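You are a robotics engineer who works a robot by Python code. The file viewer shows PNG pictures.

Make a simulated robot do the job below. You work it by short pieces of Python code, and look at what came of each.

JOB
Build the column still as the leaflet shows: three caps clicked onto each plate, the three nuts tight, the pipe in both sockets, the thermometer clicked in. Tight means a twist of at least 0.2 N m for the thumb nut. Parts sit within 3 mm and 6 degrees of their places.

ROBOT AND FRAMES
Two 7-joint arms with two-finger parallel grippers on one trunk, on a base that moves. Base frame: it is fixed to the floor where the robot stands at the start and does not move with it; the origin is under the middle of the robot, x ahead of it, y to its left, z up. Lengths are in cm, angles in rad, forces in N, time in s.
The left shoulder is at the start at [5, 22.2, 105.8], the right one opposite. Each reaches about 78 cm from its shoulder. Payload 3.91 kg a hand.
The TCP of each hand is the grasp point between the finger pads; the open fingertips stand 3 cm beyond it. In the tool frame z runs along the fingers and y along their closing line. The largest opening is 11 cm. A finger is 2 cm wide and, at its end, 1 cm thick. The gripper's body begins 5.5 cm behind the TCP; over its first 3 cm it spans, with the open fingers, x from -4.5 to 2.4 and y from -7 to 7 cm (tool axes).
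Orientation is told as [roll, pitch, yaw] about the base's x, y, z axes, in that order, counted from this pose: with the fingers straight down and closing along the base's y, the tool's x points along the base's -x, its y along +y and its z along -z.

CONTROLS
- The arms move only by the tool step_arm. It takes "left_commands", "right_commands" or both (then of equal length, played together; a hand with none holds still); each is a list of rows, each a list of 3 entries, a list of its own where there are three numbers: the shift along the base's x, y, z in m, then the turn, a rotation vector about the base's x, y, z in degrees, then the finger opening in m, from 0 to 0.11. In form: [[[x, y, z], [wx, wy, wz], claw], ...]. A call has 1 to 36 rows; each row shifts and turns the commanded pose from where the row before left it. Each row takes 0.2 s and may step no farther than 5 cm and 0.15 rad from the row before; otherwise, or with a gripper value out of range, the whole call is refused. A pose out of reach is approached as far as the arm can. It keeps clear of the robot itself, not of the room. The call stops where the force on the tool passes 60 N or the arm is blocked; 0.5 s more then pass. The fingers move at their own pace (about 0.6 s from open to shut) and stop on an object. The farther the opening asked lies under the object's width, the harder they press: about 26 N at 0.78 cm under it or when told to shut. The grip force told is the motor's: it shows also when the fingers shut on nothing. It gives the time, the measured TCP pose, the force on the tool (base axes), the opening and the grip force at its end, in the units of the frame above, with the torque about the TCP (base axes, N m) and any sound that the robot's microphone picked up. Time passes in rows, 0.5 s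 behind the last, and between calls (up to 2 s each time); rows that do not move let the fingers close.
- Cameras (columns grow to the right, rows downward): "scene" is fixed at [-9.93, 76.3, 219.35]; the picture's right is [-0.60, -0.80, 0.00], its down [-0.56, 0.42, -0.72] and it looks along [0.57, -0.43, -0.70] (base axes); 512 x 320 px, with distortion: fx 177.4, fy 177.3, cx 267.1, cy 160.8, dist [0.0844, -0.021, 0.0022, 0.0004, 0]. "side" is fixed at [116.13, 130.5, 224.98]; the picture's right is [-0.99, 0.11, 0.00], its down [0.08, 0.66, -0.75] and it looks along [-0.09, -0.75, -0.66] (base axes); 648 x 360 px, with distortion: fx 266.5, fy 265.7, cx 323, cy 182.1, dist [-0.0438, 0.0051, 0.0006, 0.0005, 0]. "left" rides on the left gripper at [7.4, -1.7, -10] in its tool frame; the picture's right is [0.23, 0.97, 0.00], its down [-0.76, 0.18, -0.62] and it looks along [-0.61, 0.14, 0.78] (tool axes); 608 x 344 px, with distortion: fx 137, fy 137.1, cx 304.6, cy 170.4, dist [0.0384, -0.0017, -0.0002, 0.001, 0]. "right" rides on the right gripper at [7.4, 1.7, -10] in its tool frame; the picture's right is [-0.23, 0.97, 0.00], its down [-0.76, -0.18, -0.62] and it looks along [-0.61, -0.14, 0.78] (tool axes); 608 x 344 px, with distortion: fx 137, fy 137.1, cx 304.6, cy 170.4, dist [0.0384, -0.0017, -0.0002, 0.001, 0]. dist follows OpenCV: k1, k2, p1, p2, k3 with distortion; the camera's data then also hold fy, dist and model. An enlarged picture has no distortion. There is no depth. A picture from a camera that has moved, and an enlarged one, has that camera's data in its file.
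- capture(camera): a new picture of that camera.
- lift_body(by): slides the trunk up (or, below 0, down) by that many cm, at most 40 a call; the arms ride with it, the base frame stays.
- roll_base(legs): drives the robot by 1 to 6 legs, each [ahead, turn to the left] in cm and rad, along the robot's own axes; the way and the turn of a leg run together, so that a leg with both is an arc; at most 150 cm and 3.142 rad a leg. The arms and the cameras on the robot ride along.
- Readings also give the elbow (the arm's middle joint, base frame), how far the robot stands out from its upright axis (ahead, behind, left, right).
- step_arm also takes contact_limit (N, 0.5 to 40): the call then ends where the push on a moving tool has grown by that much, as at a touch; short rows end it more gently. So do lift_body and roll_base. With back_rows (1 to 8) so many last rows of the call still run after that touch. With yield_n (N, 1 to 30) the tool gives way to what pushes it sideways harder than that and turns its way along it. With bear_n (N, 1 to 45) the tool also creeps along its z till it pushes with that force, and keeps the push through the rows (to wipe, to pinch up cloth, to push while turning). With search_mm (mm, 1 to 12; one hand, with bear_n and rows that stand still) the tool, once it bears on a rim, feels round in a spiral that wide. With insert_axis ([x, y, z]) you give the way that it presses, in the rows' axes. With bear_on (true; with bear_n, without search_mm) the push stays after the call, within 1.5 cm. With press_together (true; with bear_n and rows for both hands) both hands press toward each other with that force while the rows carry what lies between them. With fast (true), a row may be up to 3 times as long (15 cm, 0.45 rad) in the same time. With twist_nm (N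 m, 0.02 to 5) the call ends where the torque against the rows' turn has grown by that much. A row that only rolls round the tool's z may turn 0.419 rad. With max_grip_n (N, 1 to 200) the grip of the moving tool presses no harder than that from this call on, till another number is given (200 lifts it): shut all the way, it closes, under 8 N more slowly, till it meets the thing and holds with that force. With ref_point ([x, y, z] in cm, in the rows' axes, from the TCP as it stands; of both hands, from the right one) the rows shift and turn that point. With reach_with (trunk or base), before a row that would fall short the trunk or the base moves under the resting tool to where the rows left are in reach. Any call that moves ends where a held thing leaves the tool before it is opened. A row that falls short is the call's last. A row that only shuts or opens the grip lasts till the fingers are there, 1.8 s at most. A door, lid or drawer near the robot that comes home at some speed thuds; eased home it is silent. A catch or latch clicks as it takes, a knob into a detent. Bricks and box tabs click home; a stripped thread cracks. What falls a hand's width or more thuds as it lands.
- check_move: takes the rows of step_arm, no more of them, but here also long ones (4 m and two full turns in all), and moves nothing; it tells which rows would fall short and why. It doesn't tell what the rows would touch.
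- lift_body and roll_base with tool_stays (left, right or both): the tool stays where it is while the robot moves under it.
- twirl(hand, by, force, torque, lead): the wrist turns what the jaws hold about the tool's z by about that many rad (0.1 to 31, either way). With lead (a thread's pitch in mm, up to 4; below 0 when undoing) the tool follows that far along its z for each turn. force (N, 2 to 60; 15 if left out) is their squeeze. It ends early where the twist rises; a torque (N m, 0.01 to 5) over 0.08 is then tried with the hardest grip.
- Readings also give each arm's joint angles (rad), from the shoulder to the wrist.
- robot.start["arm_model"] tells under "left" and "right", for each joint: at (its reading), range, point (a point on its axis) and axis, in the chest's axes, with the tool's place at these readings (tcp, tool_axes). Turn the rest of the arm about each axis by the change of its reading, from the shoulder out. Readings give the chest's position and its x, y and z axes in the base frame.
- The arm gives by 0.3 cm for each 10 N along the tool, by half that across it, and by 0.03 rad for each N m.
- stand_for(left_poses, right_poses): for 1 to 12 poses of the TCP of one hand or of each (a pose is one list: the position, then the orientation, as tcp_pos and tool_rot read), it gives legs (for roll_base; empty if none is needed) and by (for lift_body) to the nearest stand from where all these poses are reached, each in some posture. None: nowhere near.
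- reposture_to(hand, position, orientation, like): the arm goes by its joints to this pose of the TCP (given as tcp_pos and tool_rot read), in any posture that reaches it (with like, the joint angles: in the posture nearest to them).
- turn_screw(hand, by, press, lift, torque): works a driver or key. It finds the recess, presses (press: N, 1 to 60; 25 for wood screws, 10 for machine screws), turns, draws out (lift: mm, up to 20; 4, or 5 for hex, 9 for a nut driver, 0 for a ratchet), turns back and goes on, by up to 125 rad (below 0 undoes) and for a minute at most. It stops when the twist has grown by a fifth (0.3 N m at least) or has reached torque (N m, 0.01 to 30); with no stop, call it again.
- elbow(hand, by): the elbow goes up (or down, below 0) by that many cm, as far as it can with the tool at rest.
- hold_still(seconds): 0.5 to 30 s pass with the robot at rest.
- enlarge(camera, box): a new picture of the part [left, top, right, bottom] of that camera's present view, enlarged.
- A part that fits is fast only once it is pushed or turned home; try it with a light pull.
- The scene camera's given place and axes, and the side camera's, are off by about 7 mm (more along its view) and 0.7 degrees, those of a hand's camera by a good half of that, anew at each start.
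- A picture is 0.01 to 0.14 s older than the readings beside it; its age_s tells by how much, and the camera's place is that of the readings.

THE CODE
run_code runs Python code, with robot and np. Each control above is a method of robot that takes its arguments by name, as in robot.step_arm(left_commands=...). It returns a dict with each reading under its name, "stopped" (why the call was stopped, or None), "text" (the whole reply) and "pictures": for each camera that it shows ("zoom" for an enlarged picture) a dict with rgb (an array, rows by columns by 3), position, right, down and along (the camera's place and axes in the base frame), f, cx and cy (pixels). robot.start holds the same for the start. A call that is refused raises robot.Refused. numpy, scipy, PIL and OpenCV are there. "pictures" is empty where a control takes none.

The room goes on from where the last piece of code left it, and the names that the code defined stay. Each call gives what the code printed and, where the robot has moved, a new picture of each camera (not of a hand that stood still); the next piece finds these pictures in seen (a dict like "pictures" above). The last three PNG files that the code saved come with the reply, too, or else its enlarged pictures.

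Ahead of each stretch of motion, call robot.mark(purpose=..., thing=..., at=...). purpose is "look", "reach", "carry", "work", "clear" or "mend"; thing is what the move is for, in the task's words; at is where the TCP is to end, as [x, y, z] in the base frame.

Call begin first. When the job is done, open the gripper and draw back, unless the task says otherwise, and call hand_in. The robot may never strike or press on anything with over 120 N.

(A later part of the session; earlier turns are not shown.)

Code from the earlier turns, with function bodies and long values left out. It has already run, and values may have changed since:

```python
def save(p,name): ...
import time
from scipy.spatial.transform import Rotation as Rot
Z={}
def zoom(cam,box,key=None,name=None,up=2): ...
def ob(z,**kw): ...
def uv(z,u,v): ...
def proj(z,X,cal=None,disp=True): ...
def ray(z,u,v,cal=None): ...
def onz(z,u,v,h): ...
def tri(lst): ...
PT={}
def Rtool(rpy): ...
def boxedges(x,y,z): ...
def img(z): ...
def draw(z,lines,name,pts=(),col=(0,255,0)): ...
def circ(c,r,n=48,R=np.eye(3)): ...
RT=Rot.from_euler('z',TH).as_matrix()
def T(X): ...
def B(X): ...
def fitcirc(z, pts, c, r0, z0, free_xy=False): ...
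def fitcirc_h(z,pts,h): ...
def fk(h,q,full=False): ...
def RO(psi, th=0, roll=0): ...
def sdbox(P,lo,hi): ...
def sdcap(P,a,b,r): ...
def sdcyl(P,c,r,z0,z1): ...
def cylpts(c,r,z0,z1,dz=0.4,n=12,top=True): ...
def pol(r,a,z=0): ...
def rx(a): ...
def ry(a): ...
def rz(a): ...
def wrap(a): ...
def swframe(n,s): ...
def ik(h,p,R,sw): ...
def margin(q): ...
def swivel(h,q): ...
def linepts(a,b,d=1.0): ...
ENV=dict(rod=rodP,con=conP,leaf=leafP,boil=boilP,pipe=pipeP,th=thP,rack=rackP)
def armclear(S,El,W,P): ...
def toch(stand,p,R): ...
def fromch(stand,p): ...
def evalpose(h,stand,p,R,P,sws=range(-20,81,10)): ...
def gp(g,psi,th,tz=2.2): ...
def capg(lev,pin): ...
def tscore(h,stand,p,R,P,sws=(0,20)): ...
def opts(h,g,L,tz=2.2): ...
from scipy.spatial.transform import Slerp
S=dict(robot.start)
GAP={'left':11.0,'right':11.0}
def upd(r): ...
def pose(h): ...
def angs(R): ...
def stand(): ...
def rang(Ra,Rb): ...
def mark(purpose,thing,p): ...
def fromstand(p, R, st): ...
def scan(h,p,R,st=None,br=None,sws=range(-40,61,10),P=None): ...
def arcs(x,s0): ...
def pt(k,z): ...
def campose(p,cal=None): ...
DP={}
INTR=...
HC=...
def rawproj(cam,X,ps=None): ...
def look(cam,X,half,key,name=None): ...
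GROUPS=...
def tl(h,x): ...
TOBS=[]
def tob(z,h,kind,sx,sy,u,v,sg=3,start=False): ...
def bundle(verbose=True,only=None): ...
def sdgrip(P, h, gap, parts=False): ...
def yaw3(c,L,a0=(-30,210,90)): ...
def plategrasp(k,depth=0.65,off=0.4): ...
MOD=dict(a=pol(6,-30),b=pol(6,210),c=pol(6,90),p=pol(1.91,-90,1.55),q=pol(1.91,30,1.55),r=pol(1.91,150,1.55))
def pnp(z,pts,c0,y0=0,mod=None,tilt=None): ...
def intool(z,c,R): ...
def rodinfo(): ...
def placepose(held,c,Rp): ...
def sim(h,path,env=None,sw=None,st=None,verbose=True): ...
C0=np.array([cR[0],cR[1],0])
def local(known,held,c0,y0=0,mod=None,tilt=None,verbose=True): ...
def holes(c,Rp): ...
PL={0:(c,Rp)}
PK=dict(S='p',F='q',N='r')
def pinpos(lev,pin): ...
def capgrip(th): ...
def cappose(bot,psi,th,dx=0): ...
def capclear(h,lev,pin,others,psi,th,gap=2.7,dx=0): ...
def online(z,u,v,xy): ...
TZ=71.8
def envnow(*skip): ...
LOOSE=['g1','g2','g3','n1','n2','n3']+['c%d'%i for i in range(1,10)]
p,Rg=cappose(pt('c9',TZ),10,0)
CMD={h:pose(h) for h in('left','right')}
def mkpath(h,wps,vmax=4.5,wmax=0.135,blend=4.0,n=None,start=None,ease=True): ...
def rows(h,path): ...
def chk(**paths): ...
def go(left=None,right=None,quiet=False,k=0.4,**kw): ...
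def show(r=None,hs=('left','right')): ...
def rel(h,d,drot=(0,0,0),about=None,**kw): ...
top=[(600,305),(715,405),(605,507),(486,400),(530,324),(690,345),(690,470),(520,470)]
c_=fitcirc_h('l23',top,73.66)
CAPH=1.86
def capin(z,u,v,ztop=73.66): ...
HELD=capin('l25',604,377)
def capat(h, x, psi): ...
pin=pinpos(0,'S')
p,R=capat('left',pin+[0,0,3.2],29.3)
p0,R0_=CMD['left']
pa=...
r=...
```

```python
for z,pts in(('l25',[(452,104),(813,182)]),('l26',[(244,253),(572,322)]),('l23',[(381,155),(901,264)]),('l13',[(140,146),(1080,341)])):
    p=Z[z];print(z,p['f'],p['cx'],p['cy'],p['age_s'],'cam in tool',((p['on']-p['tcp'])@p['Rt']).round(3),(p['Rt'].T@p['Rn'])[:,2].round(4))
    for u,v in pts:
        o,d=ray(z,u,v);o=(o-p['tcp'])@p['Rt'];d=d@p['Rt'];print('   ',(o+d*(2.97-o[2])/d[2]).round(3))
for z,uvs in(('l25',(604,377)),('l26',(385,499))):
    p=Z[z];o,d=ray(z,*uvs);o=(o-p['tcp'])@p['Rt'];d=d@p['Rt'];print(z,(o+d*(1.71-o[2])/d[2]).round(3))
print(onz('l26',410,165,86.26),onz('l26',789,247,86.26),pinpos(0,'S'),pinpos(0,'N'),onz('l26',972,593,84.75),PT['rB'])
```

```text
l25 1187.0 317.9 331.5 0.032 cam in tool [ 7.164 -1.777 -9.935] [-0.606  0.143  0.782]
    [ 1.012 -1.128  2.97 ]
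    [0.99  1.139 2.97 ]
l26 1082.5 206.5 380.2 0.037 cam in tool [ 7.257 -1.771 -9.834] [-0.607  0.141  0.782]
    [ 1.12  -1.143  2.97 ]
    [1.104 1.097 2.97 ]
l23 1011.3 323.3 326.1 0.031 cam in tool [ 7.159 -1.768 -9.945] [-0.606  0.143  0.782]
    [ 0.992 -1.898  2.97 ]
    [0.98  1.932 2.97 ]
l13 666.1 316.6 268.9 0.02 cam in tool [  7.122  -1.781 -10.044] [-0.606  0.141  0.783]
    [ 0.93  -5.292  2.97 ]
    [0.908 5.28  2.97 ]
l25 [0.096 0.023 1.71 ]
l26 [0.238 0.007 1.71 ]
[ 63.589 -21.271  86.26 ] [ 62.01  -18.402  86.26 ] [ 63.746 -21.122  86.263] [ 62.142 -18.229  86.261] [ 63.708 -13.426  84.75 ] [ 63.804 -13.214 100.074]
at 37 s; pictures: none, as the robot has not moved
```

```python
def rawcam(p):
    R=RT.T@np.array([p['right'],p['down'],p['along']]).T;U,_,Vt=np.linalg.svd(R);return T(p['position']),U@Vt
MT={}
for h in HC:
    L={}
    for z,p in Z.items():
        if p['cam']==h:
            if 'tcp0' not in p: p['tcp0'],p['Rt0']=p['tcp'],p['Rt']
            o,R=rawcam(p);L[p['pid']]=np.r_[(o-p['tcp0'])@p['Rt0'],Rot.from_matrix(p['Rt0'].T@R).as_rotvec()]
    A=np.array(list(L.values()));print(h,list(k[1] for k in L));print(A[:,:3].round(2).T,A.std(0).round(4))
    MT[h]=(A[:,:3].mean(0),Rot.from_rotvec(A[:,3:].mean(0)).as_matrix())
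def fuse(p):
    m,M=MT[p['cam']];o,R=rawcam(p)
    Ra=R@M.T;Rt=Rot.from_matrix([Ra,p['Rt0']]).mean().as_matrix()
    t=((o-Rt@m)+p['tcp0'])/2
    p['tcp'],p['Rt'],p['on'],p['Rn']=t,Rt,t+Rt@m,Rt@M
for p in Z.values():
    if p['cam'] in HC: fuse(p)
PP={p['pid']:p for p in Z.values() if 'pid' in p}
TOBS[:]=[t[:3]+(PP[t[2]]['tcp'],PP[t[2]]['Rt'])+t[5:] for t in TOBS]
for z,pid,g,pts in(('l25',31.9,None,None),('l23',30.9,3.68,[(1,-1,381,155),(1,1,901,264),(-1,1,826,487)])):
    if pts:
        for sx,sy,u,v in pts: TOBS.append((z,'left',Z[z]['pid'],Z[z]['tcp'],Z[z]['Rt'],'f',sx,sy,g,u,v,3))
def look(cam,X,half,key,name=None):
    X=np.atleast_2d(X);D=np.vstack([np.eye(3),-np.eye(3)])*half
    q=rawproj(cam,(X[:,None]+D).reshape(-1,3));W,H=INTR[cam][5:]
    lo=np.maximum(q.min(0),0);hi=np.minimum(q.max(0),[W,H])
    p=zoom(cam,[lo[0],lo[1],np.ceil(hi[0]),np.ceil(hi[1])],key,name,2 if cam=='scene' else 1.5)
    if cam in HC: p['tcp0'],p['Rt0']=pose(cam);p['pid']=(cam,S['time_s']);fuse(p)
    return p
ob('l23',c9=(601,407));ob('l24',n2=(557,388))
ob('l21',A0b=(293,171),A0c=(888,320),A0a=(506,643),A0p=(462,478),A0q=(637,514),A0r=(591,348),c7=(1155,452))
ob('r14',A0b=(840,198),A0a=(583,642),A0r=(1053,338),A0c=(1170,340))
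ob('l26',A0p=(410,165),A0r=(789,247),A0c=(972,593))
GROUPS+=[['A0a','A0b','A0c'],['A0p','A0q','A0r']]
look('left',[PT['n1'],PT['c1'],PT['c2'],PT['c3']],1.5,'l27','a.png');print({k:proj('l27',PT[k]).round() for k in('n1','c1','c2','c3')})
look('left',PT['rC']-[0,0,.5],1,'l28','b.png');print(proj('l28',PT['rC']))
```

```text
left [0.0, 5.6, 7.2, 9.7, 14.1, 15.8, 17.8, 23.4, 25.8, 30.9, 31.9, 36.6]
[[  7.34   7.12   7.1    7.29   7.27   7.28   7.14   7.17   7.15   7.16   7.16   7.26]
 [ -1.81  -1.78  -1.67  -1.68  -1.67  -1.73  -1.87  -1.77  -1.65  -1.77  -1.78  -1.77]
 [ -9.96 -10.04  -9.82  -9.97  -9.92 -10.06 -10.07  -9.94  -9.92  -9.95  -9.94  -9.83]] [0.075 0.064 0.076 0.001 0.001 0.001]
right [0.0, 5.6, 23.4, 25.8]
[[  7.37   7.43   7.34   7.33]
 [  1.78   1.71   1.76   1.76]
 [-10.01 -10.09 -10.1  -10.1 ]] [0.036 0.026 0.035 0.001 0.001 0.001]
{'n1': array([622.,  55.]), 'c1': array([152., 248.]), 'c2': array([491., 476.]), 'c3': array([787., 238.])}
[362.837 264.949]
at 37 s; pictures: a.png, b.png
```

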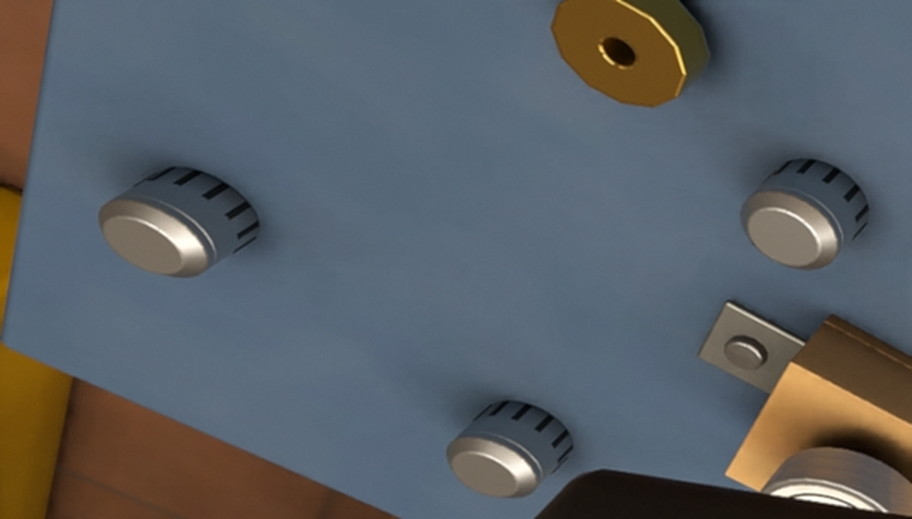

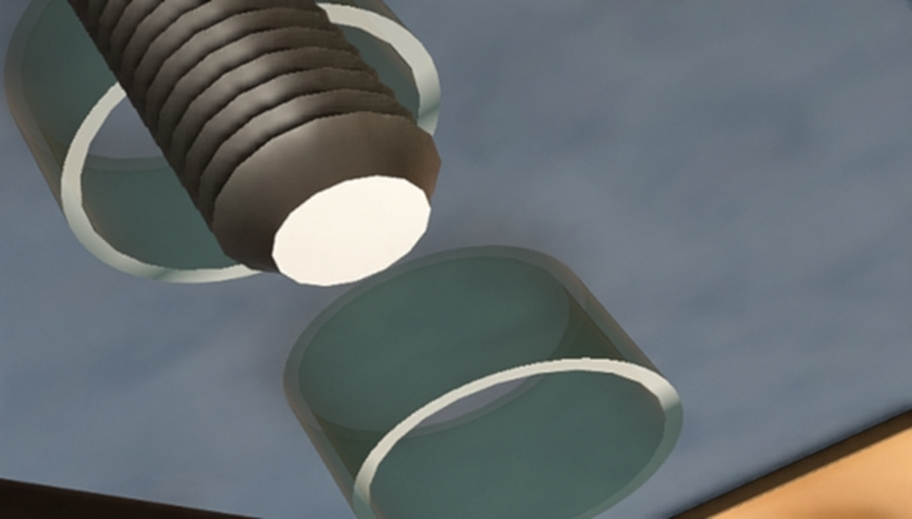

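```python
ob('l27',n1=(617,51),c1=(146,243),c2=(486,473),c3=(785,234));ob('l28',rC=(352,231))
t0=time.time();bundle(only=['rA','rB','rC','A0a','A0b','A0c','A0p','A0q','A0r','c1','n2','c9']);print(time.time()-t0)
def toolpose(z):
    p=Z[z];e=DP.get(p['pid'],np.zeros(6));return p['tcp']+e[:3],Rot.from_rotvec(e[3:]).as_matrix()@p['Rt']
def capin(z,u,v,ztop=None):
    t,R=toolpose(z);x=onz(z,u,v,ztop or PT['c8'][2])-[0,0,CAPH];return (x-t)@R,R.T
HELD=capin('l25',604,377);print(HELD[0])
t,R=toolpose('l26');bot=t+R@HELD[0];print('cap bottom',bot,'pin',PT['A0p'],proj('l26',bot+[0,0,CAPH]),'cmd',CMD['left'][0],t)
```

```text
scene [-0.222 -0.292 -1.314] [-0.158  0.484 -0.45 ] sd [0.17 0.15 0.11] [0.05 0.06 0.04]
side [-0.005  0.231 -0.428] [ 0.416 -0.116  0.016] sd [0.24 0.23 0.12] [0.07 0.07 0.05]
left [ 0.324  0.139 -0.43 ] [-0.207 -0.246  0.407] sd [0.02 0.03 0.05] [0.06 0.05 0.05]
right [0.059 0.005 0.664] [0.264 0.094 0.051] sd [0.02 0.04 0.08] [0.08 0.08 0.05]
('left', 30.9) [ 0.02   0.024 -0.039] [ 0.007 -0.001 -0.002] sd [0.04 0.03 0.04] [0.06 0.06 0.06]
('left', 25.8) [-0.001 -0.014  0.019] [ 0.016 -0.025 -0.012] sd [0.03 0.04 0.04] [0.05 0.06 0.05]
('right', 25.8) [-0.012  0.002 -0.004] [0.008 0.021 0.015] sd [0.04 0.05 0.04] [0.05 0.06 0.05]
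('left', 36.6) [-0.015  0.052  0.018] [ 0.003  0.013 -0.015] sd [0.02 0.04 0.03] [0.05 0.05 0.05]
GP [ 0.958  0.063  2.974  2.26   5.491 -5.444] tool res [1.  0.8 0.7 0.6 0.7 0.2 0.3 0.9 0.5 0.8 0.8 0.5 1.  1.  0.6 0.1 0.7 0.6 3.7]
rA [ 68.84 -22.31 100.12] [0.05 0.04 0.07] [('s1', 0.8), ('d1', 1.7), ('d11', 1.7)]
rB [ 63.8  -13.27 100.09] [0.03 0.03 0.06] [('s1', 0.7), ('d1', 0.4), ('l16', 1.0), ('d11', 1.8), ('s11', 1.0), ('l19', 0.3)]
rC [ 58.44 -22.24 100.08] [0.03 0.03 0.06] [('s1', 1.3), ('d1', 1.8), ('l16', 0.5), ('s11', 0.4), ('l19', 0.7), ('l28', 0.1)]
c1 [ 96.83 -42.06  73.69] [0.07 0.06 0.07] [('s1', 0.6), ('d1', 0.7), ('d3', 0.6), ('l27', 0.2)]
n2 [73.32 20.13 73.39] [0.04 0.03 0.07] [('d3', 0.9), ('d4', 0.5), ('s0', 1.2), ('l2', 1.1), ('r0', 1.8), ('l24', 0.4)]
c9 [73.89 26.52 73.69] [0.04 0.03 0.07] [('d4', 1.3), ('s0', 0.4), ('s2', 0.7), ('d2', 1.1), ('l1', 1.2), ('l2', 1.5), ('r0', 0.9), ('l23', 0.3)]
A0b [ 58.45 -22.19  84.68] [0.04 0.04 0.08] [('l21', 0.2), ('r14', 0.3)]
A0c [ 63.8  -13.25  84.69] [0.04 0.05 0.09] [('l21', 0.6), ('r14', 1.2), ('l26', 0.7)]
A0a [ 68.84 -22.37  84.72] [0.05 0.04 0.08] [('l21', 0.7), ('r14', 1.3)]
A0p [ 63.66 -21.19  86.31] [0.04 0.03 0.09] [('l21', 1.0), ('l26', 0.4)]
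A0r [ 62.07 -18.3   86.29] [0.04 0.04 0.08] [('l21', 1.0), ('r14', 1.7), ('l26', 0.8)]
16.689460277557373
[0.092 0.004 3.528]
cap bottom [ 63.863 -21.228  89.382] pin [ 63.656 -21.192  86.312] [383.407 500.308] cmd [ 63.886 -21.151  93.   ] [ 63.927 -21.199  92.91 ]
at 37 s; pictures: none, as the robot has not moved
```

```python
PL[0]=(np.mean([PT['A0p'],PT['A0q'],PT['A0r']],0)-[0,0,1.6],rz(np.radians(yaw3(np.mean([PT['A0p'],PT['A0q'],PT['A0r']],0),[PT['A0p'],PT['A0q'],PT['A0r']],(-90,30,150)))));print(PL[0][0],[pinpos(0,k) for k in PK])
for k in 'pqr': MOD[k][2]=1.6
d=PT['A0p']-bot;p0,R=CMD['left'];p1=p0+d
mark('work','cap',p1-[0,0,1.2])
pa=[(p0+d*[.7,.7,.15],R,0),(p0+d*[1,1,.45],R,0),(p1+[0,0,.9],R,0),(p1+[0,0,.4],R,0)]+[(p1-[0,0,z],R,0) for z in(0,.3,.6,.8,1.0,1.2,1.4,1.6)]
r=go(left=pa,contact_limit=14);print(p1, r['text'][:300])
look('left',tl('left',[0,0,2.6]),3.2,'l29','a.png');look('right',pinpos(0,'S'),3,'r15','b.png')
```

```text
Traceback (most recent call last):
  File "code45", line 2, in <module>
    PL[0]=(np.mean([PT['A0p'],PT['A0q'],PT['A0r']],0)-[0,0,1.6],rz(np.radians(yaw3(np.mean([PT['A0p'],PT['A0q'],PT['A0r']],0),[PT['A0p'],PT['A0q'],PT['A0r']],(-90,30,150)))));print(PL[0][0],[pinpos(0,k) for k in PK])
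                              ~~^^^^^^^
KeyError: 'A0q'
at 37 s; pictures: none, as the robot has not moved
```

```python
for k in 'pqr': MOD[k][2]=1.6
PL[0]=local({},{'l21':dict(b=(293,171),c=(888,320),a=(506,643),p=(462,478),q=(637,514),r=(591,348)),'l26':dict(p=(410,165),r=(789,247),c=(972,593)),'r14':dict(b=(840,198),a=(583,642),r=(1053,338),c=(1170,340))},C0+[0,0,84.7],tilt=0.1)
print([pinpos(0,k) for k in PK])
t,R=toolpose('l26');bot=t+R@HELD[0]
d=pinpos(0,'S')-bot;print(d);p0,R=CMD['left'];p1=p0+d
mark('work','cap',p1-[0,0,1.2])
pa=[(p0+d*[.7,.7,.15],R,0),(p0+d*[1,1,.45],R,0),(p1+[0,0,.9],R,0),(p1+[0,0,.4],R,0)]+[(p1-[0,0,z],R,0) for z in(0,.3,.6,.8,1.0,1.2,1.4,1.6)]
r=go(left=pa,contact_limit=14);print(p1, r['text'][:200])
look('left',tl('left',[0,0,2.6]),3.2,'l29','a.png');look('right',pinpos(0,'S'),3,'r15','b.png')
```

```text
part [ 63.704 -19.298  84.697] rot [ 0.03 -0.04 -0.93] res 1.6 pose noise [array([ 0.01, -0.03, -0.  ]), array([-0.01,  0.04,  0.01]), array([-0.01, -0.  , -0.  ])]
[array([ 63.672, -21.208,  86.296]), array([ 65.372, -18.37 ,  86.298]), array([ 62.065, -18.317,  86.296])]
[-0.201  0.036 -3.074]
off [0.02 0.13 0.04] [-0.1 -0.3 -0.1]
t 39.6 stopped: None  trunk 105.6
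  left [ 63.7  -20.99  88.37] [29.1  0.5 -0.2] gap 2.11 grip 26.4 F [2.2 1.2 4.8] M [ 0.06 -0.01 -0.02] sw 22 q [ 1.9   0.09 -1.82  1.8   1.84 -1.3   2.29]
[ 63.685 -21.114  89.925] time_s: 39.6
left_tcp_pos: [67.01, -2.85, 88.37]
left_tool_rot: [-0.003, -0.008, 0.784]
left_wrist_force: [1.8, 1.8, 4.8]
left_wrist_torque: [0.06, 0.01, -0.02]
left_finger_gap: 2.11
left_grip_force:
at 40 s; pictures: scene, left, side, a.png, b.png
```

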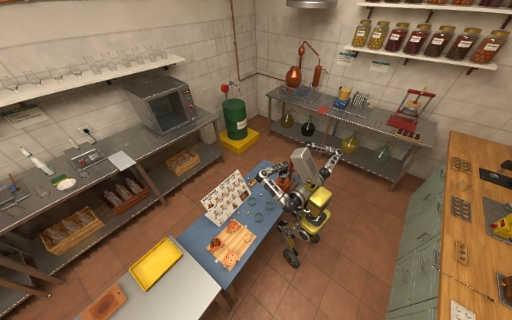

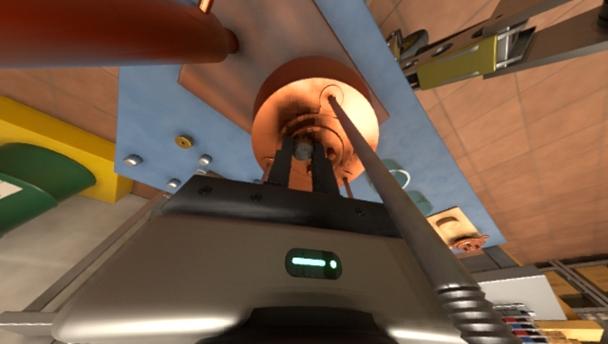

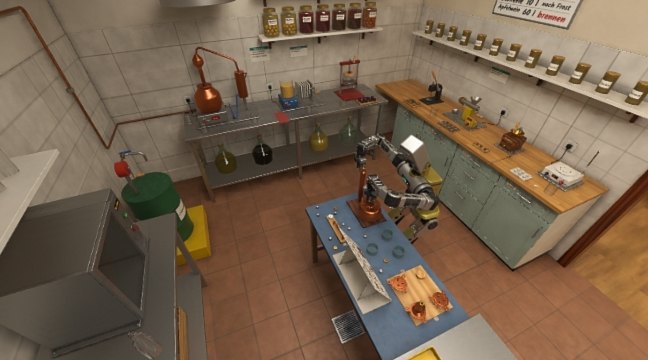

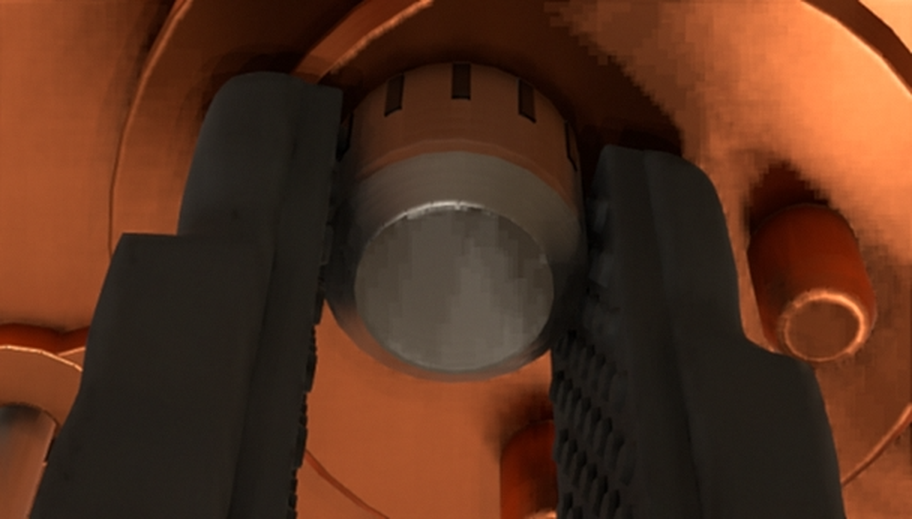

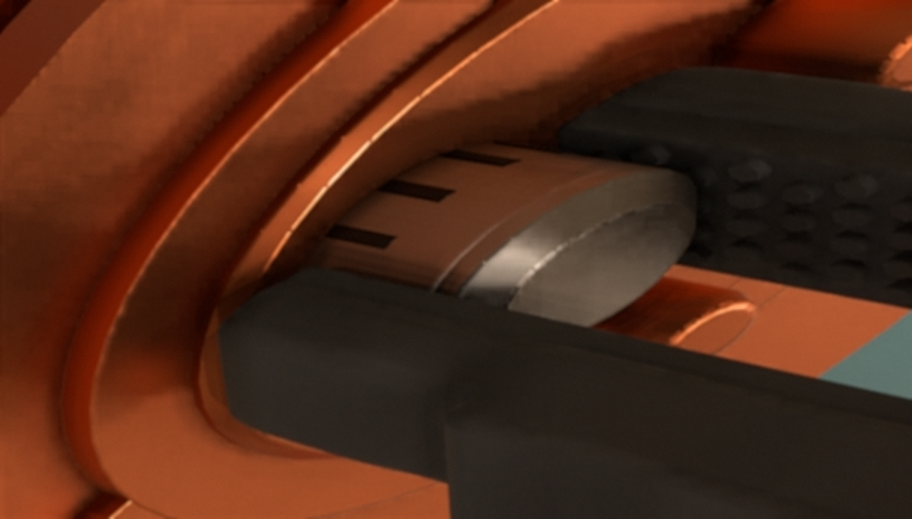

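```python
print(r['text'])
p=Z['l29'];o,d=ray('l29',454,286);t,R=toolpose('l29');o2=(o-t)@R;d2=d@R
print('top in tool at z=1.67',(o2+d2*(1.668-o2[2])/d2[2]).round(3),' at x=.09',(o2+d2*(0.092-o2[0])/d2[0]).round(3))
print('tri',tri([('l29',454,286),('r15',602,268)]),'pinN',tri([('l29',824,329),('r15',915,55)]),onz('l29',824,329,86.3),onz('r15',715,327,86.3))
print('seat edge',fitcirc('r15',[(218,300),(290,225),(400,115),(540,8),(215,370)],PL[0][0],3.35,85.1))
print('cap bottom edge',fitcirc('r15',[(332,225),(385,180),(445,150),(505,142)],pinpos(0,'S'),1.1,85.1))
print('cap top edge',fitcirc_h('r15',[(512,303),(570,245),(660,203),(694,215),(660,280),(600,322)],86.95))
```

```text
time_s: 39.6
left_tcp_pos: [67.01, -2.85, 88.37]
left_tool_rot: [-0.003, -0.008, 0.784]
left_wrist_force: [1.8, 1.8, 4.8]
left_wrist_torque: [0.06, 0.01, -0.02]
left_finger_gap: 2.11
left_grip_force: 26.4
left_joint angles: [1.895, 0.089, -1.817, 1.801, 1.843, -1.302, 2.292]
left_elbow: [63.54, 24.71, 114.86]
right_tcp_pos: [68.76, -32.78, 95.82]
right_tool_rot: [0.0, -0.001, 0.21]
right_wrist_force: [-1.0, 0.0, -0.4]
right_wrist_torque: [-0.02, -0.01, 0.01]
right_finger_gap: 4.02
right_grip_force: 0.1
right_joint angles: [1.932, 1.475, -1.6, 2.168, -1.353, 1.822, -2.506]
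right_elbow: [48.57, -52.08, 107.17]
left joints allow a turn about the tool's z of: [5.236, -1.222]
trunk travel left (down, up): [-29.9, 18.4]
robot x, y, heading: [33.41, -1.88, 0.123]
stands out: [39.8, 29.3, 29.3, 57.9]
chest position: [32.99, -2.35, 105.58]
chest axes: [[0.9922, 0.1244, 0.0002], [-0.1244, 0.9922, -0.0002], [-0.0002, 0.0002, 1.0]]
top in tool at z=1.67 [0.11  0.011 1.668]  at x=.09 [0.092 0.015 1.698]
tri [ 63.52  -21.16   86.943] pinN [ 62.158 -18.152  86.119] [ 62.029 -18.252  86.3  ] [ 65.302 -18.329  86.3  ]
seat edge (array([ 3.849, 85.348]), np.float64(0.263))
cap bottom edge (array([ 1.201, 85.129]), np.float64(0.033))
cap top edge (array([ 63.616, -21.14 ,   0.795]), np.float64(0.016))
at 40 s; pictures: none, as the robot has not moved
```

```python
p0,R=CMD['left']
r=go(left=[(p0-[0,0,z],R,0) for z in(.15,.3,.45,.6,.75)],contact_limit=18);print([l for l in r['text'].split('\n') if 'left_' not in l and 'right_' not in l])
look('right',pinpos(0,'S'),3,'r16','b.png')
```

```text
off [0.06 0.13 0.77] [-0.1 -0.  -0.2]
t 41.0 stopped: None {'heard': 'snap'} trunk 105.6
  left [ 63.75 -20.94  88.36] [29.   0.3 -0.2] gap 2.13 grip 26.3 F [-0.5  3.1 16.5] M [0.04 0.05 0.  ] sw 22 q [ 1.89  0.09 -1.82  1.8   1.84 -1.3   2.29]
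['time_s: 41.0', "left joints allow a turn about the tool's z of: [5.236, -0.698]", 'trunk travel left (down, up): [-29.9, 18.4]', 'robot x, y, heading: [33.41, -1.89, 0.123]', 'stands out: [39.8, 29.3, 29.3, 57.9]', 'chest position: [32.9, -2.11, 105.62]', 'chest axes: [[0.9922, 0.1243, 0.001], [-0.1243, 0.9922, -0.0004], [-0.001, 0.0003, 1.0]]', 'heard: snap']
at 41 s; pictures: scene, side, b.png
```

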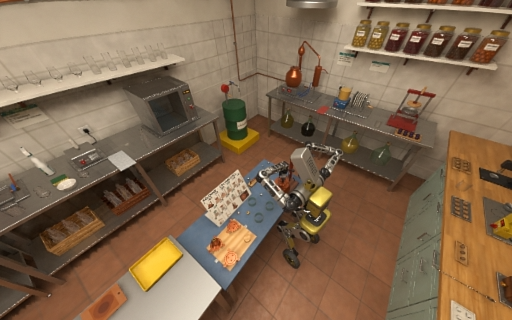

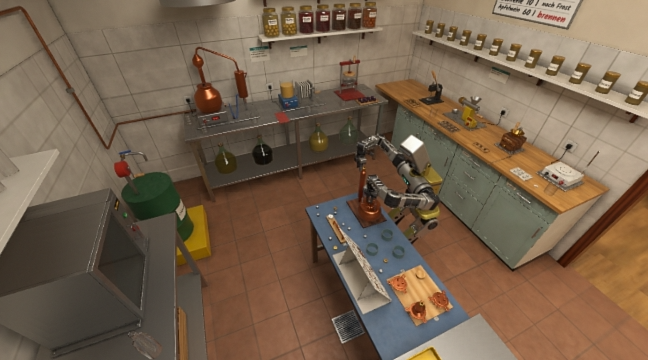

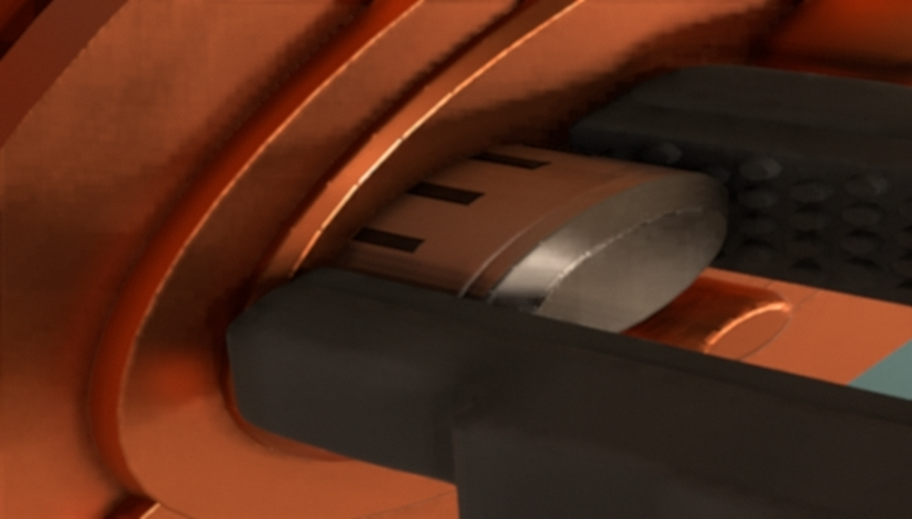

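```python
CMD['left']=(p0-[0,0,.75],R)
def go(left=None,right=None,quiet=False,k=0.35,**kw):
    a={};hs=[]
    for h,p in(('left',left),('right',right)):
        if p is not None: a[h+'_commands']=rows(h,p);hs.append((h,p))
    r=upd(robot.step_arm(**a,**kw))
    for h,p in hs:
        m,M=pose(h);GAP[h]=p[-1][2];e=m-p[-1][0];er=Rot.from_matrix(M@p[-1][1].T).as_rotvec();F=T(S[h+'_wrist_force'])
        if r['stopped'] or any(x in kw for x in('bear_n','yield_n')): CMD[h]=(m-(F*[.015,.015,.03] if np.linalg.norm(F)>3 else 0),M)
        elif F[2]>2.5 or np.linalg.norm(F[:2])>2.5: CMD[h]=p[-1][:2]
        elif np.linalg.norm(e)>0.6: CMD[h]=(m,M)
        else: CMD[h]=(p[-1][0]+k*e,Rot.from_rotvec(k*er).as_matrix()@p[-1][1])
        if not quiet: print('off',e.round(2),np.degrees(er).round(1),end=' ')
    if not quiet: show(r,[h for h,p in hs])
    return r
ENV['board']=np.vstack([cylpts(PT[k],4.6,74,74.5,1,16) for k in('P1','P3','H')]+[cylpts(PT[k+x],1.1,74,74.5,1,6) for k in('P1','P3','H') for x in 'abc'])
ENV['head']=cylpts(PT['H'],2.8,75,83.8,1.5,10)
ENV['leaf']=np.vstack([linepts((84.0,v,72.4),(99.3,v,98.4),1.0) for v in np.linspace(2.5,44.5,36)]+[linepts((99.3,v,98.4),(103,v,72.5),2) for v in(8,38)])
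def pickscan(h,k,th,psis,gap=3.6,st=None,pose_=None):
    e=envnow(k)
    for a in psis:
        p,R=(pose_ or cappose)(pt(k,TZ),a,th);b=min((sdgrip((P-p)@R,h,gap).min(),n) for n,P in e.items());print(k,a,'hand %.1f %s'%b,end=' ');scan(h,p,R,st,sws=(-10,5,20,35),P=np.vstack(list(e.values())))
pickscan('left','c7',-38,(30,50,70,90,110,130));pickscan('left','c8',38,(-50,-30,-10,10))
```

```text
c7 30 hand 1.1 leaf d=51 -10:0.37(j6)/2 5:0.51(j6)/2 20:0.54(j5)/2 35:0.30(j3)/2
c7 50 hand 1.7 g2 d=48 -10:0.59(j6)/4 5:0.74(j6)/4 20:0.51(j5)/4 35:0.24(j5)/4
c7 70 hand 1.3 g2 d=44 -10:0.82(j6)/7 5:0.82(j5)/7 20:0.53(j3)/7 35:0.19(j3)/7
c7 90 hand 1.2 g2 d=40 -10:0.72(j7)/10 5:0.73(j4)/10 20:0.48(j3)/10 35:0.12(j3)/10
c7 110 hand 1.4 g2 d=36 -10:0.16(j7)/10 5:0.07(j7)/10 20:-0.01(j7)/10 35:-0.10(j7)/10
c7 130 hand 2.1 g2 d=32 -10:0.24(j7)/10 5:0.41(j4)/10 20:0.38(j3)/10 35:0.04(j3)/10
c8 -50 hand 1.2 leaf d=44 -10:0.92(j4)/11 5:0.92(j4)/11 20:0.66(j5)/11 35:0.25(j5)/11
c8 -30 hand 1.7 leaf d=40 -10:0.72(j4)/11 5:0.65(j1)/11 20:0.04(j1)/11 35:0.59(j1)/11
c8 -10 hand 2.3 leaf d=36 -10:0.57(j4)/11 5:0.57(j4)/11 20:0.57(j4)/11 35:0.54(j1)/11
c8 10 hand 1.3 g3 d=34 -10:0.49(j4)/10 5:0.49(j4)/10 20:0.35(j3)/10 35:0.27(j1)/10
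at 41 s; pictures: none, as the robot has not moved
```

```python
p0,R=CMD['left'];m,_=pose('left')
mark('clear','cap',m+[0,0,17])
rel0=[(np.r_[p0[:2],m[2]],R,2.75),(np.r_[p0[:2],m[2]+.1],R,2.75)]
p,Rg=cappose(pt('c7',TZ),62,-38)
pa=rel0+mkpath('left',[(np.r_[p0[:2],97],R,2.9,2.2),(np.r_[p0[:2],104.5],R,3.3),(np.r_[p0[:2]+[7,9],103],RO(36,-14),3.6),(p+[0,0,12],Rg,3.6),(p+[0,0,4],Rg),(p,Rg,3.6,2)],blend=3,start=rel0[-1])
sim('left',pa,envnow('c7'))
if chk(left=pa):
    go(left=pa[:8]) if False else None
    mark('reach','cap',p);r=go(left=pa)
    look('left',pt('c7',72.8),3,'l30','a.png');print(proj('l30',PT['c7']));look('right',pinpos(0,'S'),4,'r17','b.png')
```

```text
left rows 21 unreachable 0; joint margin 0.39 [ 1.89  0.84 -2.14  1.65  2.47 -1.08  1.65] sw 22; arm clear 4.3 rod ; hand clear 1.0 boil
every row is in reach
off [-0.03 -0.04 -0.12] [0.  0.  0.1] t 45.5 stopped: None  trunk 105.8
  left [76.67 -1.36 74.94] [ 62.1 -38.    0.1] gap 3.62 grip 0.1 F [0.3 0.1 0.2] M [ 0.    0.   -0.01] sw 8 q [ 1.32  0.84 -1.73  1.49  2.14 -1.08  1.62]
[469.469 231.294]
at 46 s; pictures: scene, left, side, a.png, b.png
```

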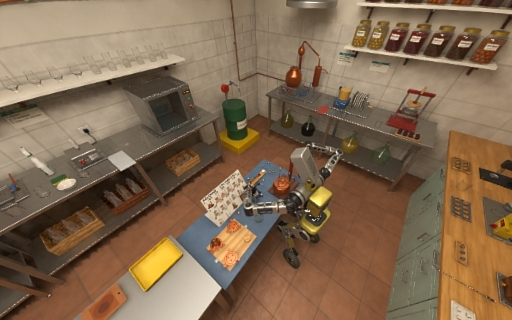

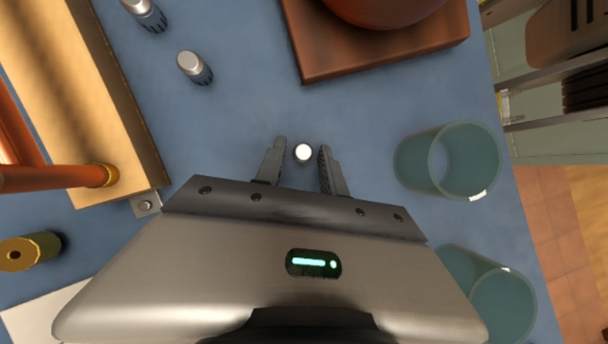

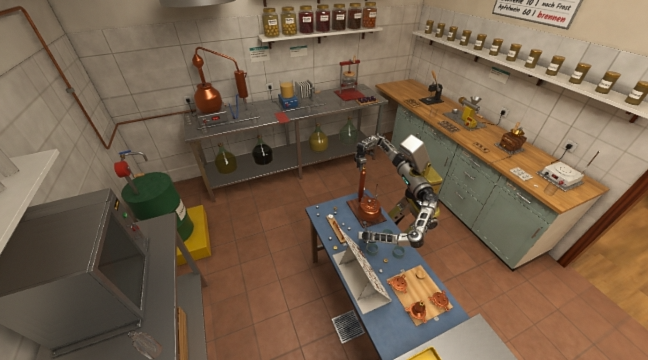

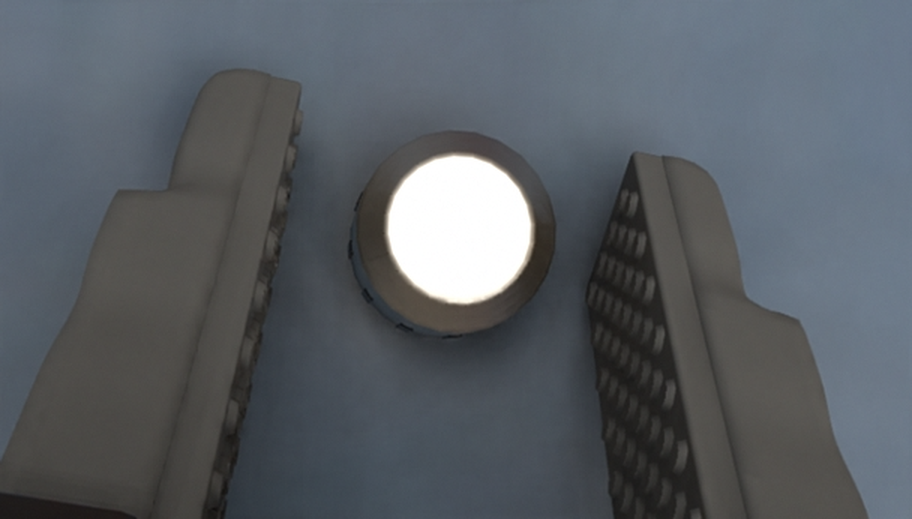

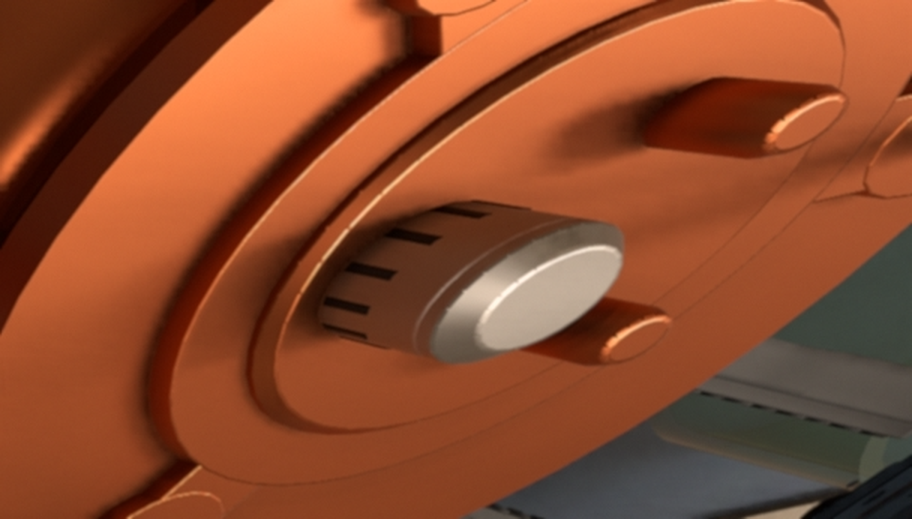

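```python
print('cap0 top',online('r17',549,297,pinpos(0,'S')),'pins',online('r17',806,122,pinpos(0,'N')),online('r17',637,339,pinpos(0,'F')))
ob('l30',c7=(460,229))
look('left',[PT['n3'],np.array([92,-5,74.]),np.array([92,-5,79.])],2,'l31','a.png');print(proj('l31',PT['n3']),proj('l31',PT['scr3']))
look('left',[PT['c4'],PT['c5']],1.5,'l32','b.png');print(proj('l32',PT['c4']),proj('l32',PT['c5']))
p0,R=CMD['left']
r=go(left=[(p0+[0,0,.25],R,3.2),(p0+[0,0,.25],R,0.0)])
look('left',tl('left',[0,0,2.3]),3,'l33','c.png')
```

```text
cap0 top [ 63.652 -21.198  87.053] pins [ 62.076 -18.321  86.412] [ 65.385 -18.377  86.432]
[141.049 394.48 ] [556.787 233.866]
[333.948   2.98 ] [666.96  382.867]
off [0.08 0.03 0.03] [0.  0.  0.1] t 46.2 stopped: None  trunk 105.8
  left [76.77 -1.3  75.3 ] [ 62.1 -38.    0.1] gap 2.08 grip 26.3 F [-0.  -0.5 -0.4] M [0.02 0.   0.02] sw 8 q [ 1.32  0.84 -1.73  1.5   2.14 -1.08  1.62]
at 46 s; pictures: scene, left, side, a.png, b.png, c.png
```

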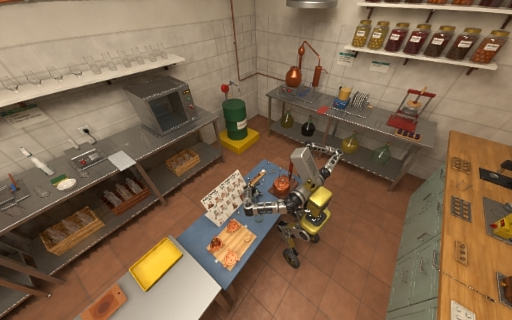

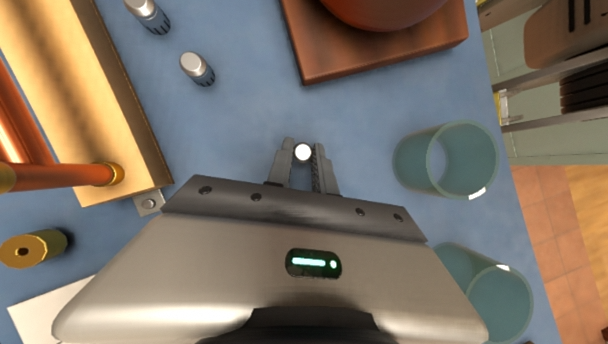

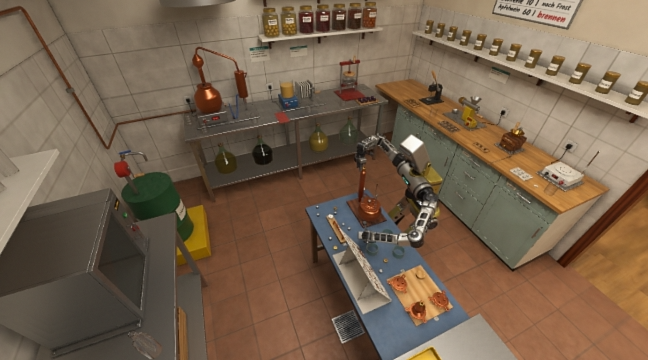

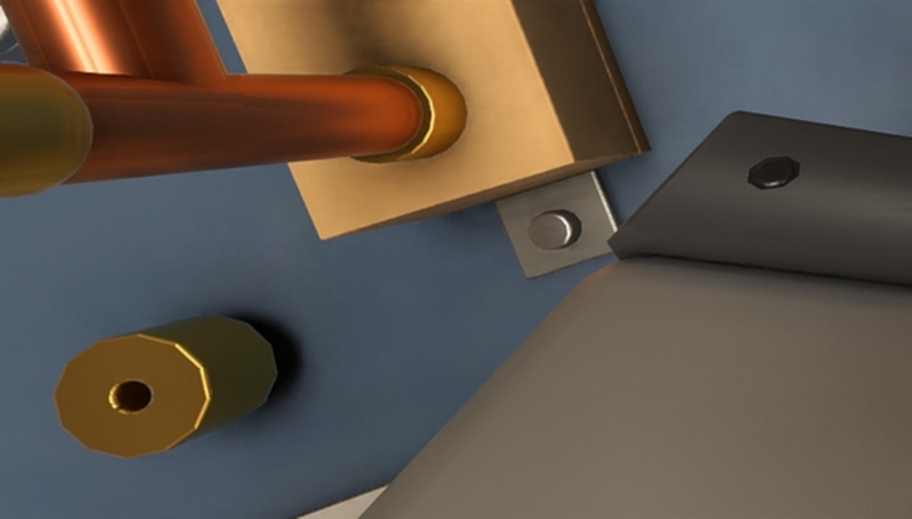

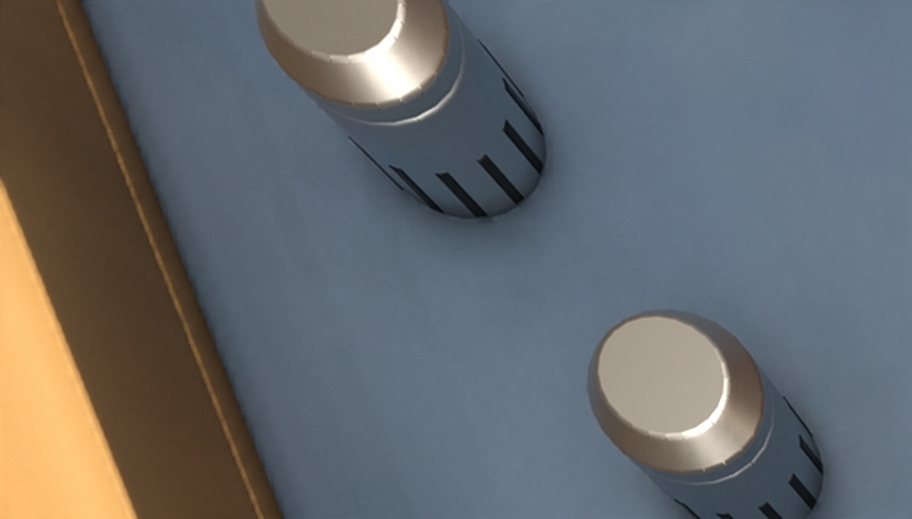

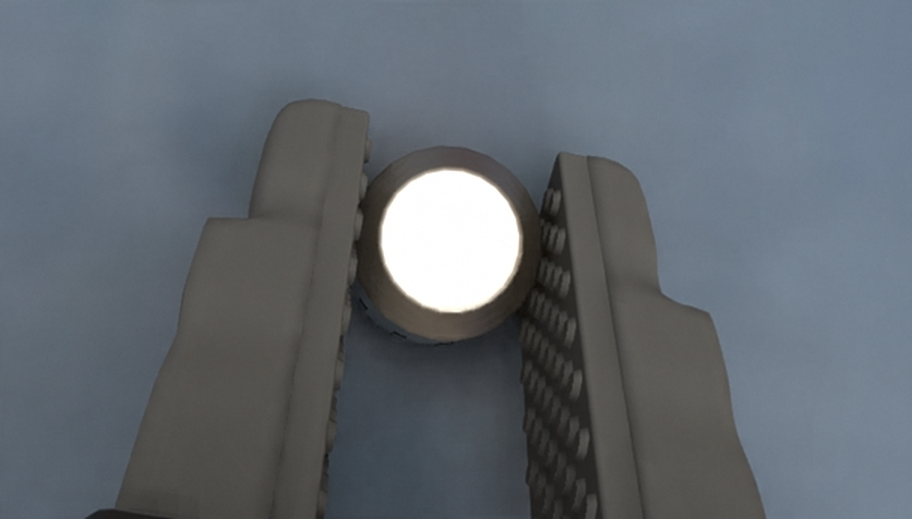

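```python
ob('l31',n3=(131,396),scr3=(549,231));ob('l32',c5=(662,376))
HELD=capin('l33',451,241);print(HELD[0]);LOOSE.remove('c7')
pin=pinpos(0,'F');dr=pol(1,29)
p,R=capat('left',pin+2.0*dr+[0,0,2.2],29.2)
p0,_=CMD['left']
pa=mkpath('left',[(p0+[0,0,9],None),(p+9*dr+[0,0,2.5],R),(p+3*dr+[0,0,1],R,None,3),(p,R,None,2)],blend=4)
sim('left',pa,envnow())
print(min(min(np.linalg.norm(P-(q+Q@HELD[0]),axis=1).min() for P in(ENV['rod'],ENV['boil'])) for q,Q,g in pa))
if chk(left=pa):
    mark('carry','cap',p-2*dr-[0,0,3.4]);r=go(left=pa)
    look('left',[pin+2*dr+[0,0,3],pin,pinpos(0,'S'),pinpos(0,'N')],1.8,'l34','a.png');print({k:proj('l34',pinpos(0,k)).round() for k in PK},proj('l34',Z['l34']['tcp']+Z['l34']['Rt']@(HELD[0]+HELD[1]@[0,0,CAPH])))
```

```text
[-1.095  0.03   3.548]
left rows 12 unreachable 0; joint margin 0.44 [ 1.71  0.45 -1.72  1.29  2.38 -1.57  1.5 ] sw 8; arm clear 6.9 leaf ; hand clear 3.0 g2
4.148783943917412
every row is in reach
off [-0.01  0.15 -0.05] [-0.   0.2  0.1] t 49.1 stopped: None  trunk 106.2
  left [ 68.28 -16.64  91.92] [ 29.4 -38.2   0.2] gap 2.08 grip 26.2 F [ 0.2  0.8 -0.4] M [0.02 0.   0.  ] sw 2 q [ 1.61  0.42 -1.61  1.56  2.26 -1.42  1.74]
{'S': array([349.,  80.]), 'F': array([421., 284.]), 'N': array([554., 128.])} [438.412 382.17 ]
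at 49 s; pictures: scene, left, side, a.png
```

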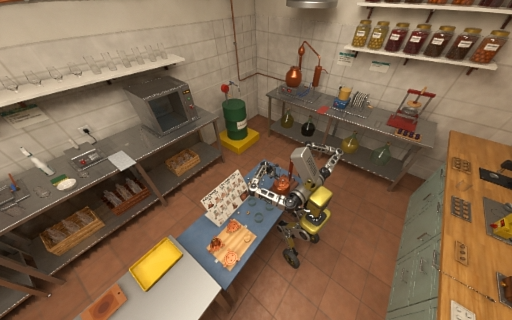

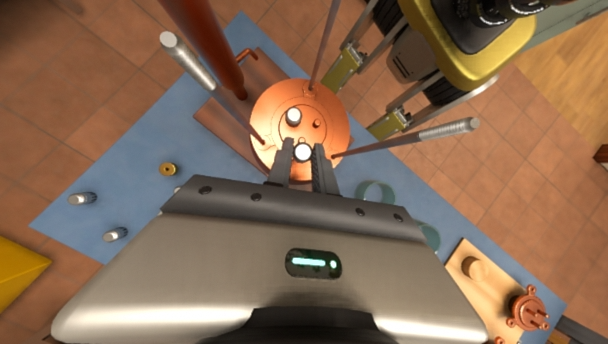

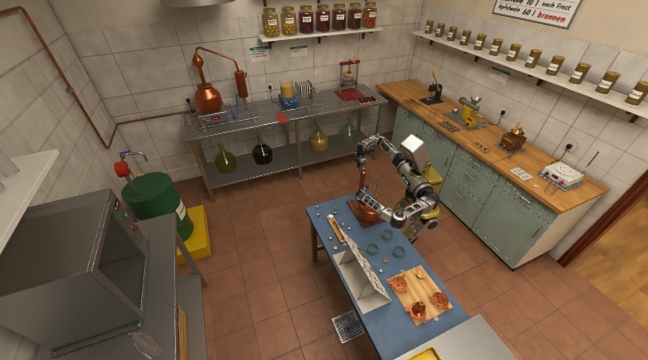

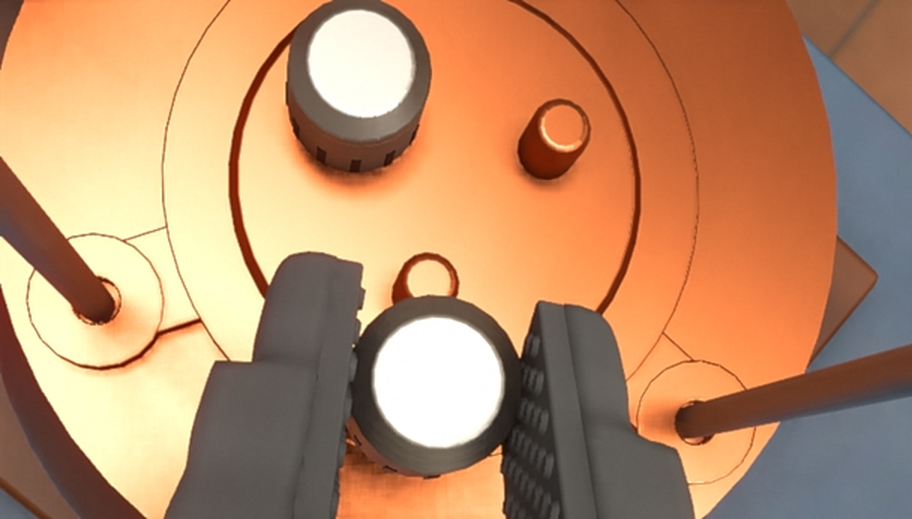

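```python
def press(h,z,u,v,zpin,over=2.25,lim=16,thing='cap',held=None):
    t,R=toolpose(z);bot=t+R@(held or HELD)[0];x=onz(z,u,v,zpin);d=x-bot;print('pin',x.round(2),'shift',d.round(2))
    p0,R=CMD[h];p1=p0+d;hh=-d[2]
    mark('work',thing,p1-[0,0,1.3])
    pa=[(p0+d*[.35,.35,.05],R,0),(p0+d*[.8,.8,.25],R,0),(p1+[0,0,max(.9,hh*.45)],R,0),(p1+[0,0,.45],R,0)]+[(p1-[0,0,s],R,0) for s in list(np.arange(0,1.3,.35))+list(np.arange(1.3,over+.01,.19))]
    r=go(**{h:pa},contact_limit=lim);print('sank',(t[2]+d[2]-pose(h)[0][2]).round(2));return r
r=press('left','l34',428,280,86.3)
look('right',pinpos(0,'F'),3,'r18','b.png');look('left',tl('left',[-.5,0,2.6]),3.2,'l35','a.png')
```

```text
pin [ 65.25 -18.32  86.3 ] shift [-1.8  -1.02 -2.18]
off [ 0.13 -0.1   1.98] [-0.1  0.1  0.2] t 51.8 stopped: stopped in row 9 (left hand): the force on the tool changed by as much as was asked; the commanded pose now lies on the row's line, as far along as the tool got {'stopped in row 9 (left hand)': "the force on the tool changed by as much as was asked; the commanded pose now lies on the row's line, as far along as the tool got"} trunk 106.2
  left [ 66.62 -17.85  89.5 ] [ 29.4 -38.2   0.1] gap 2.08 grip 26.2 F [0.4 0.7 0.5] M [0. 0. 0.] sw 2 q [ 1.57  0.4  -1.62  1.61  2.22 -1.35  1.77]
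sank 0.27
at 52 s; pictures: scene, left, side, b.png, a.png
```

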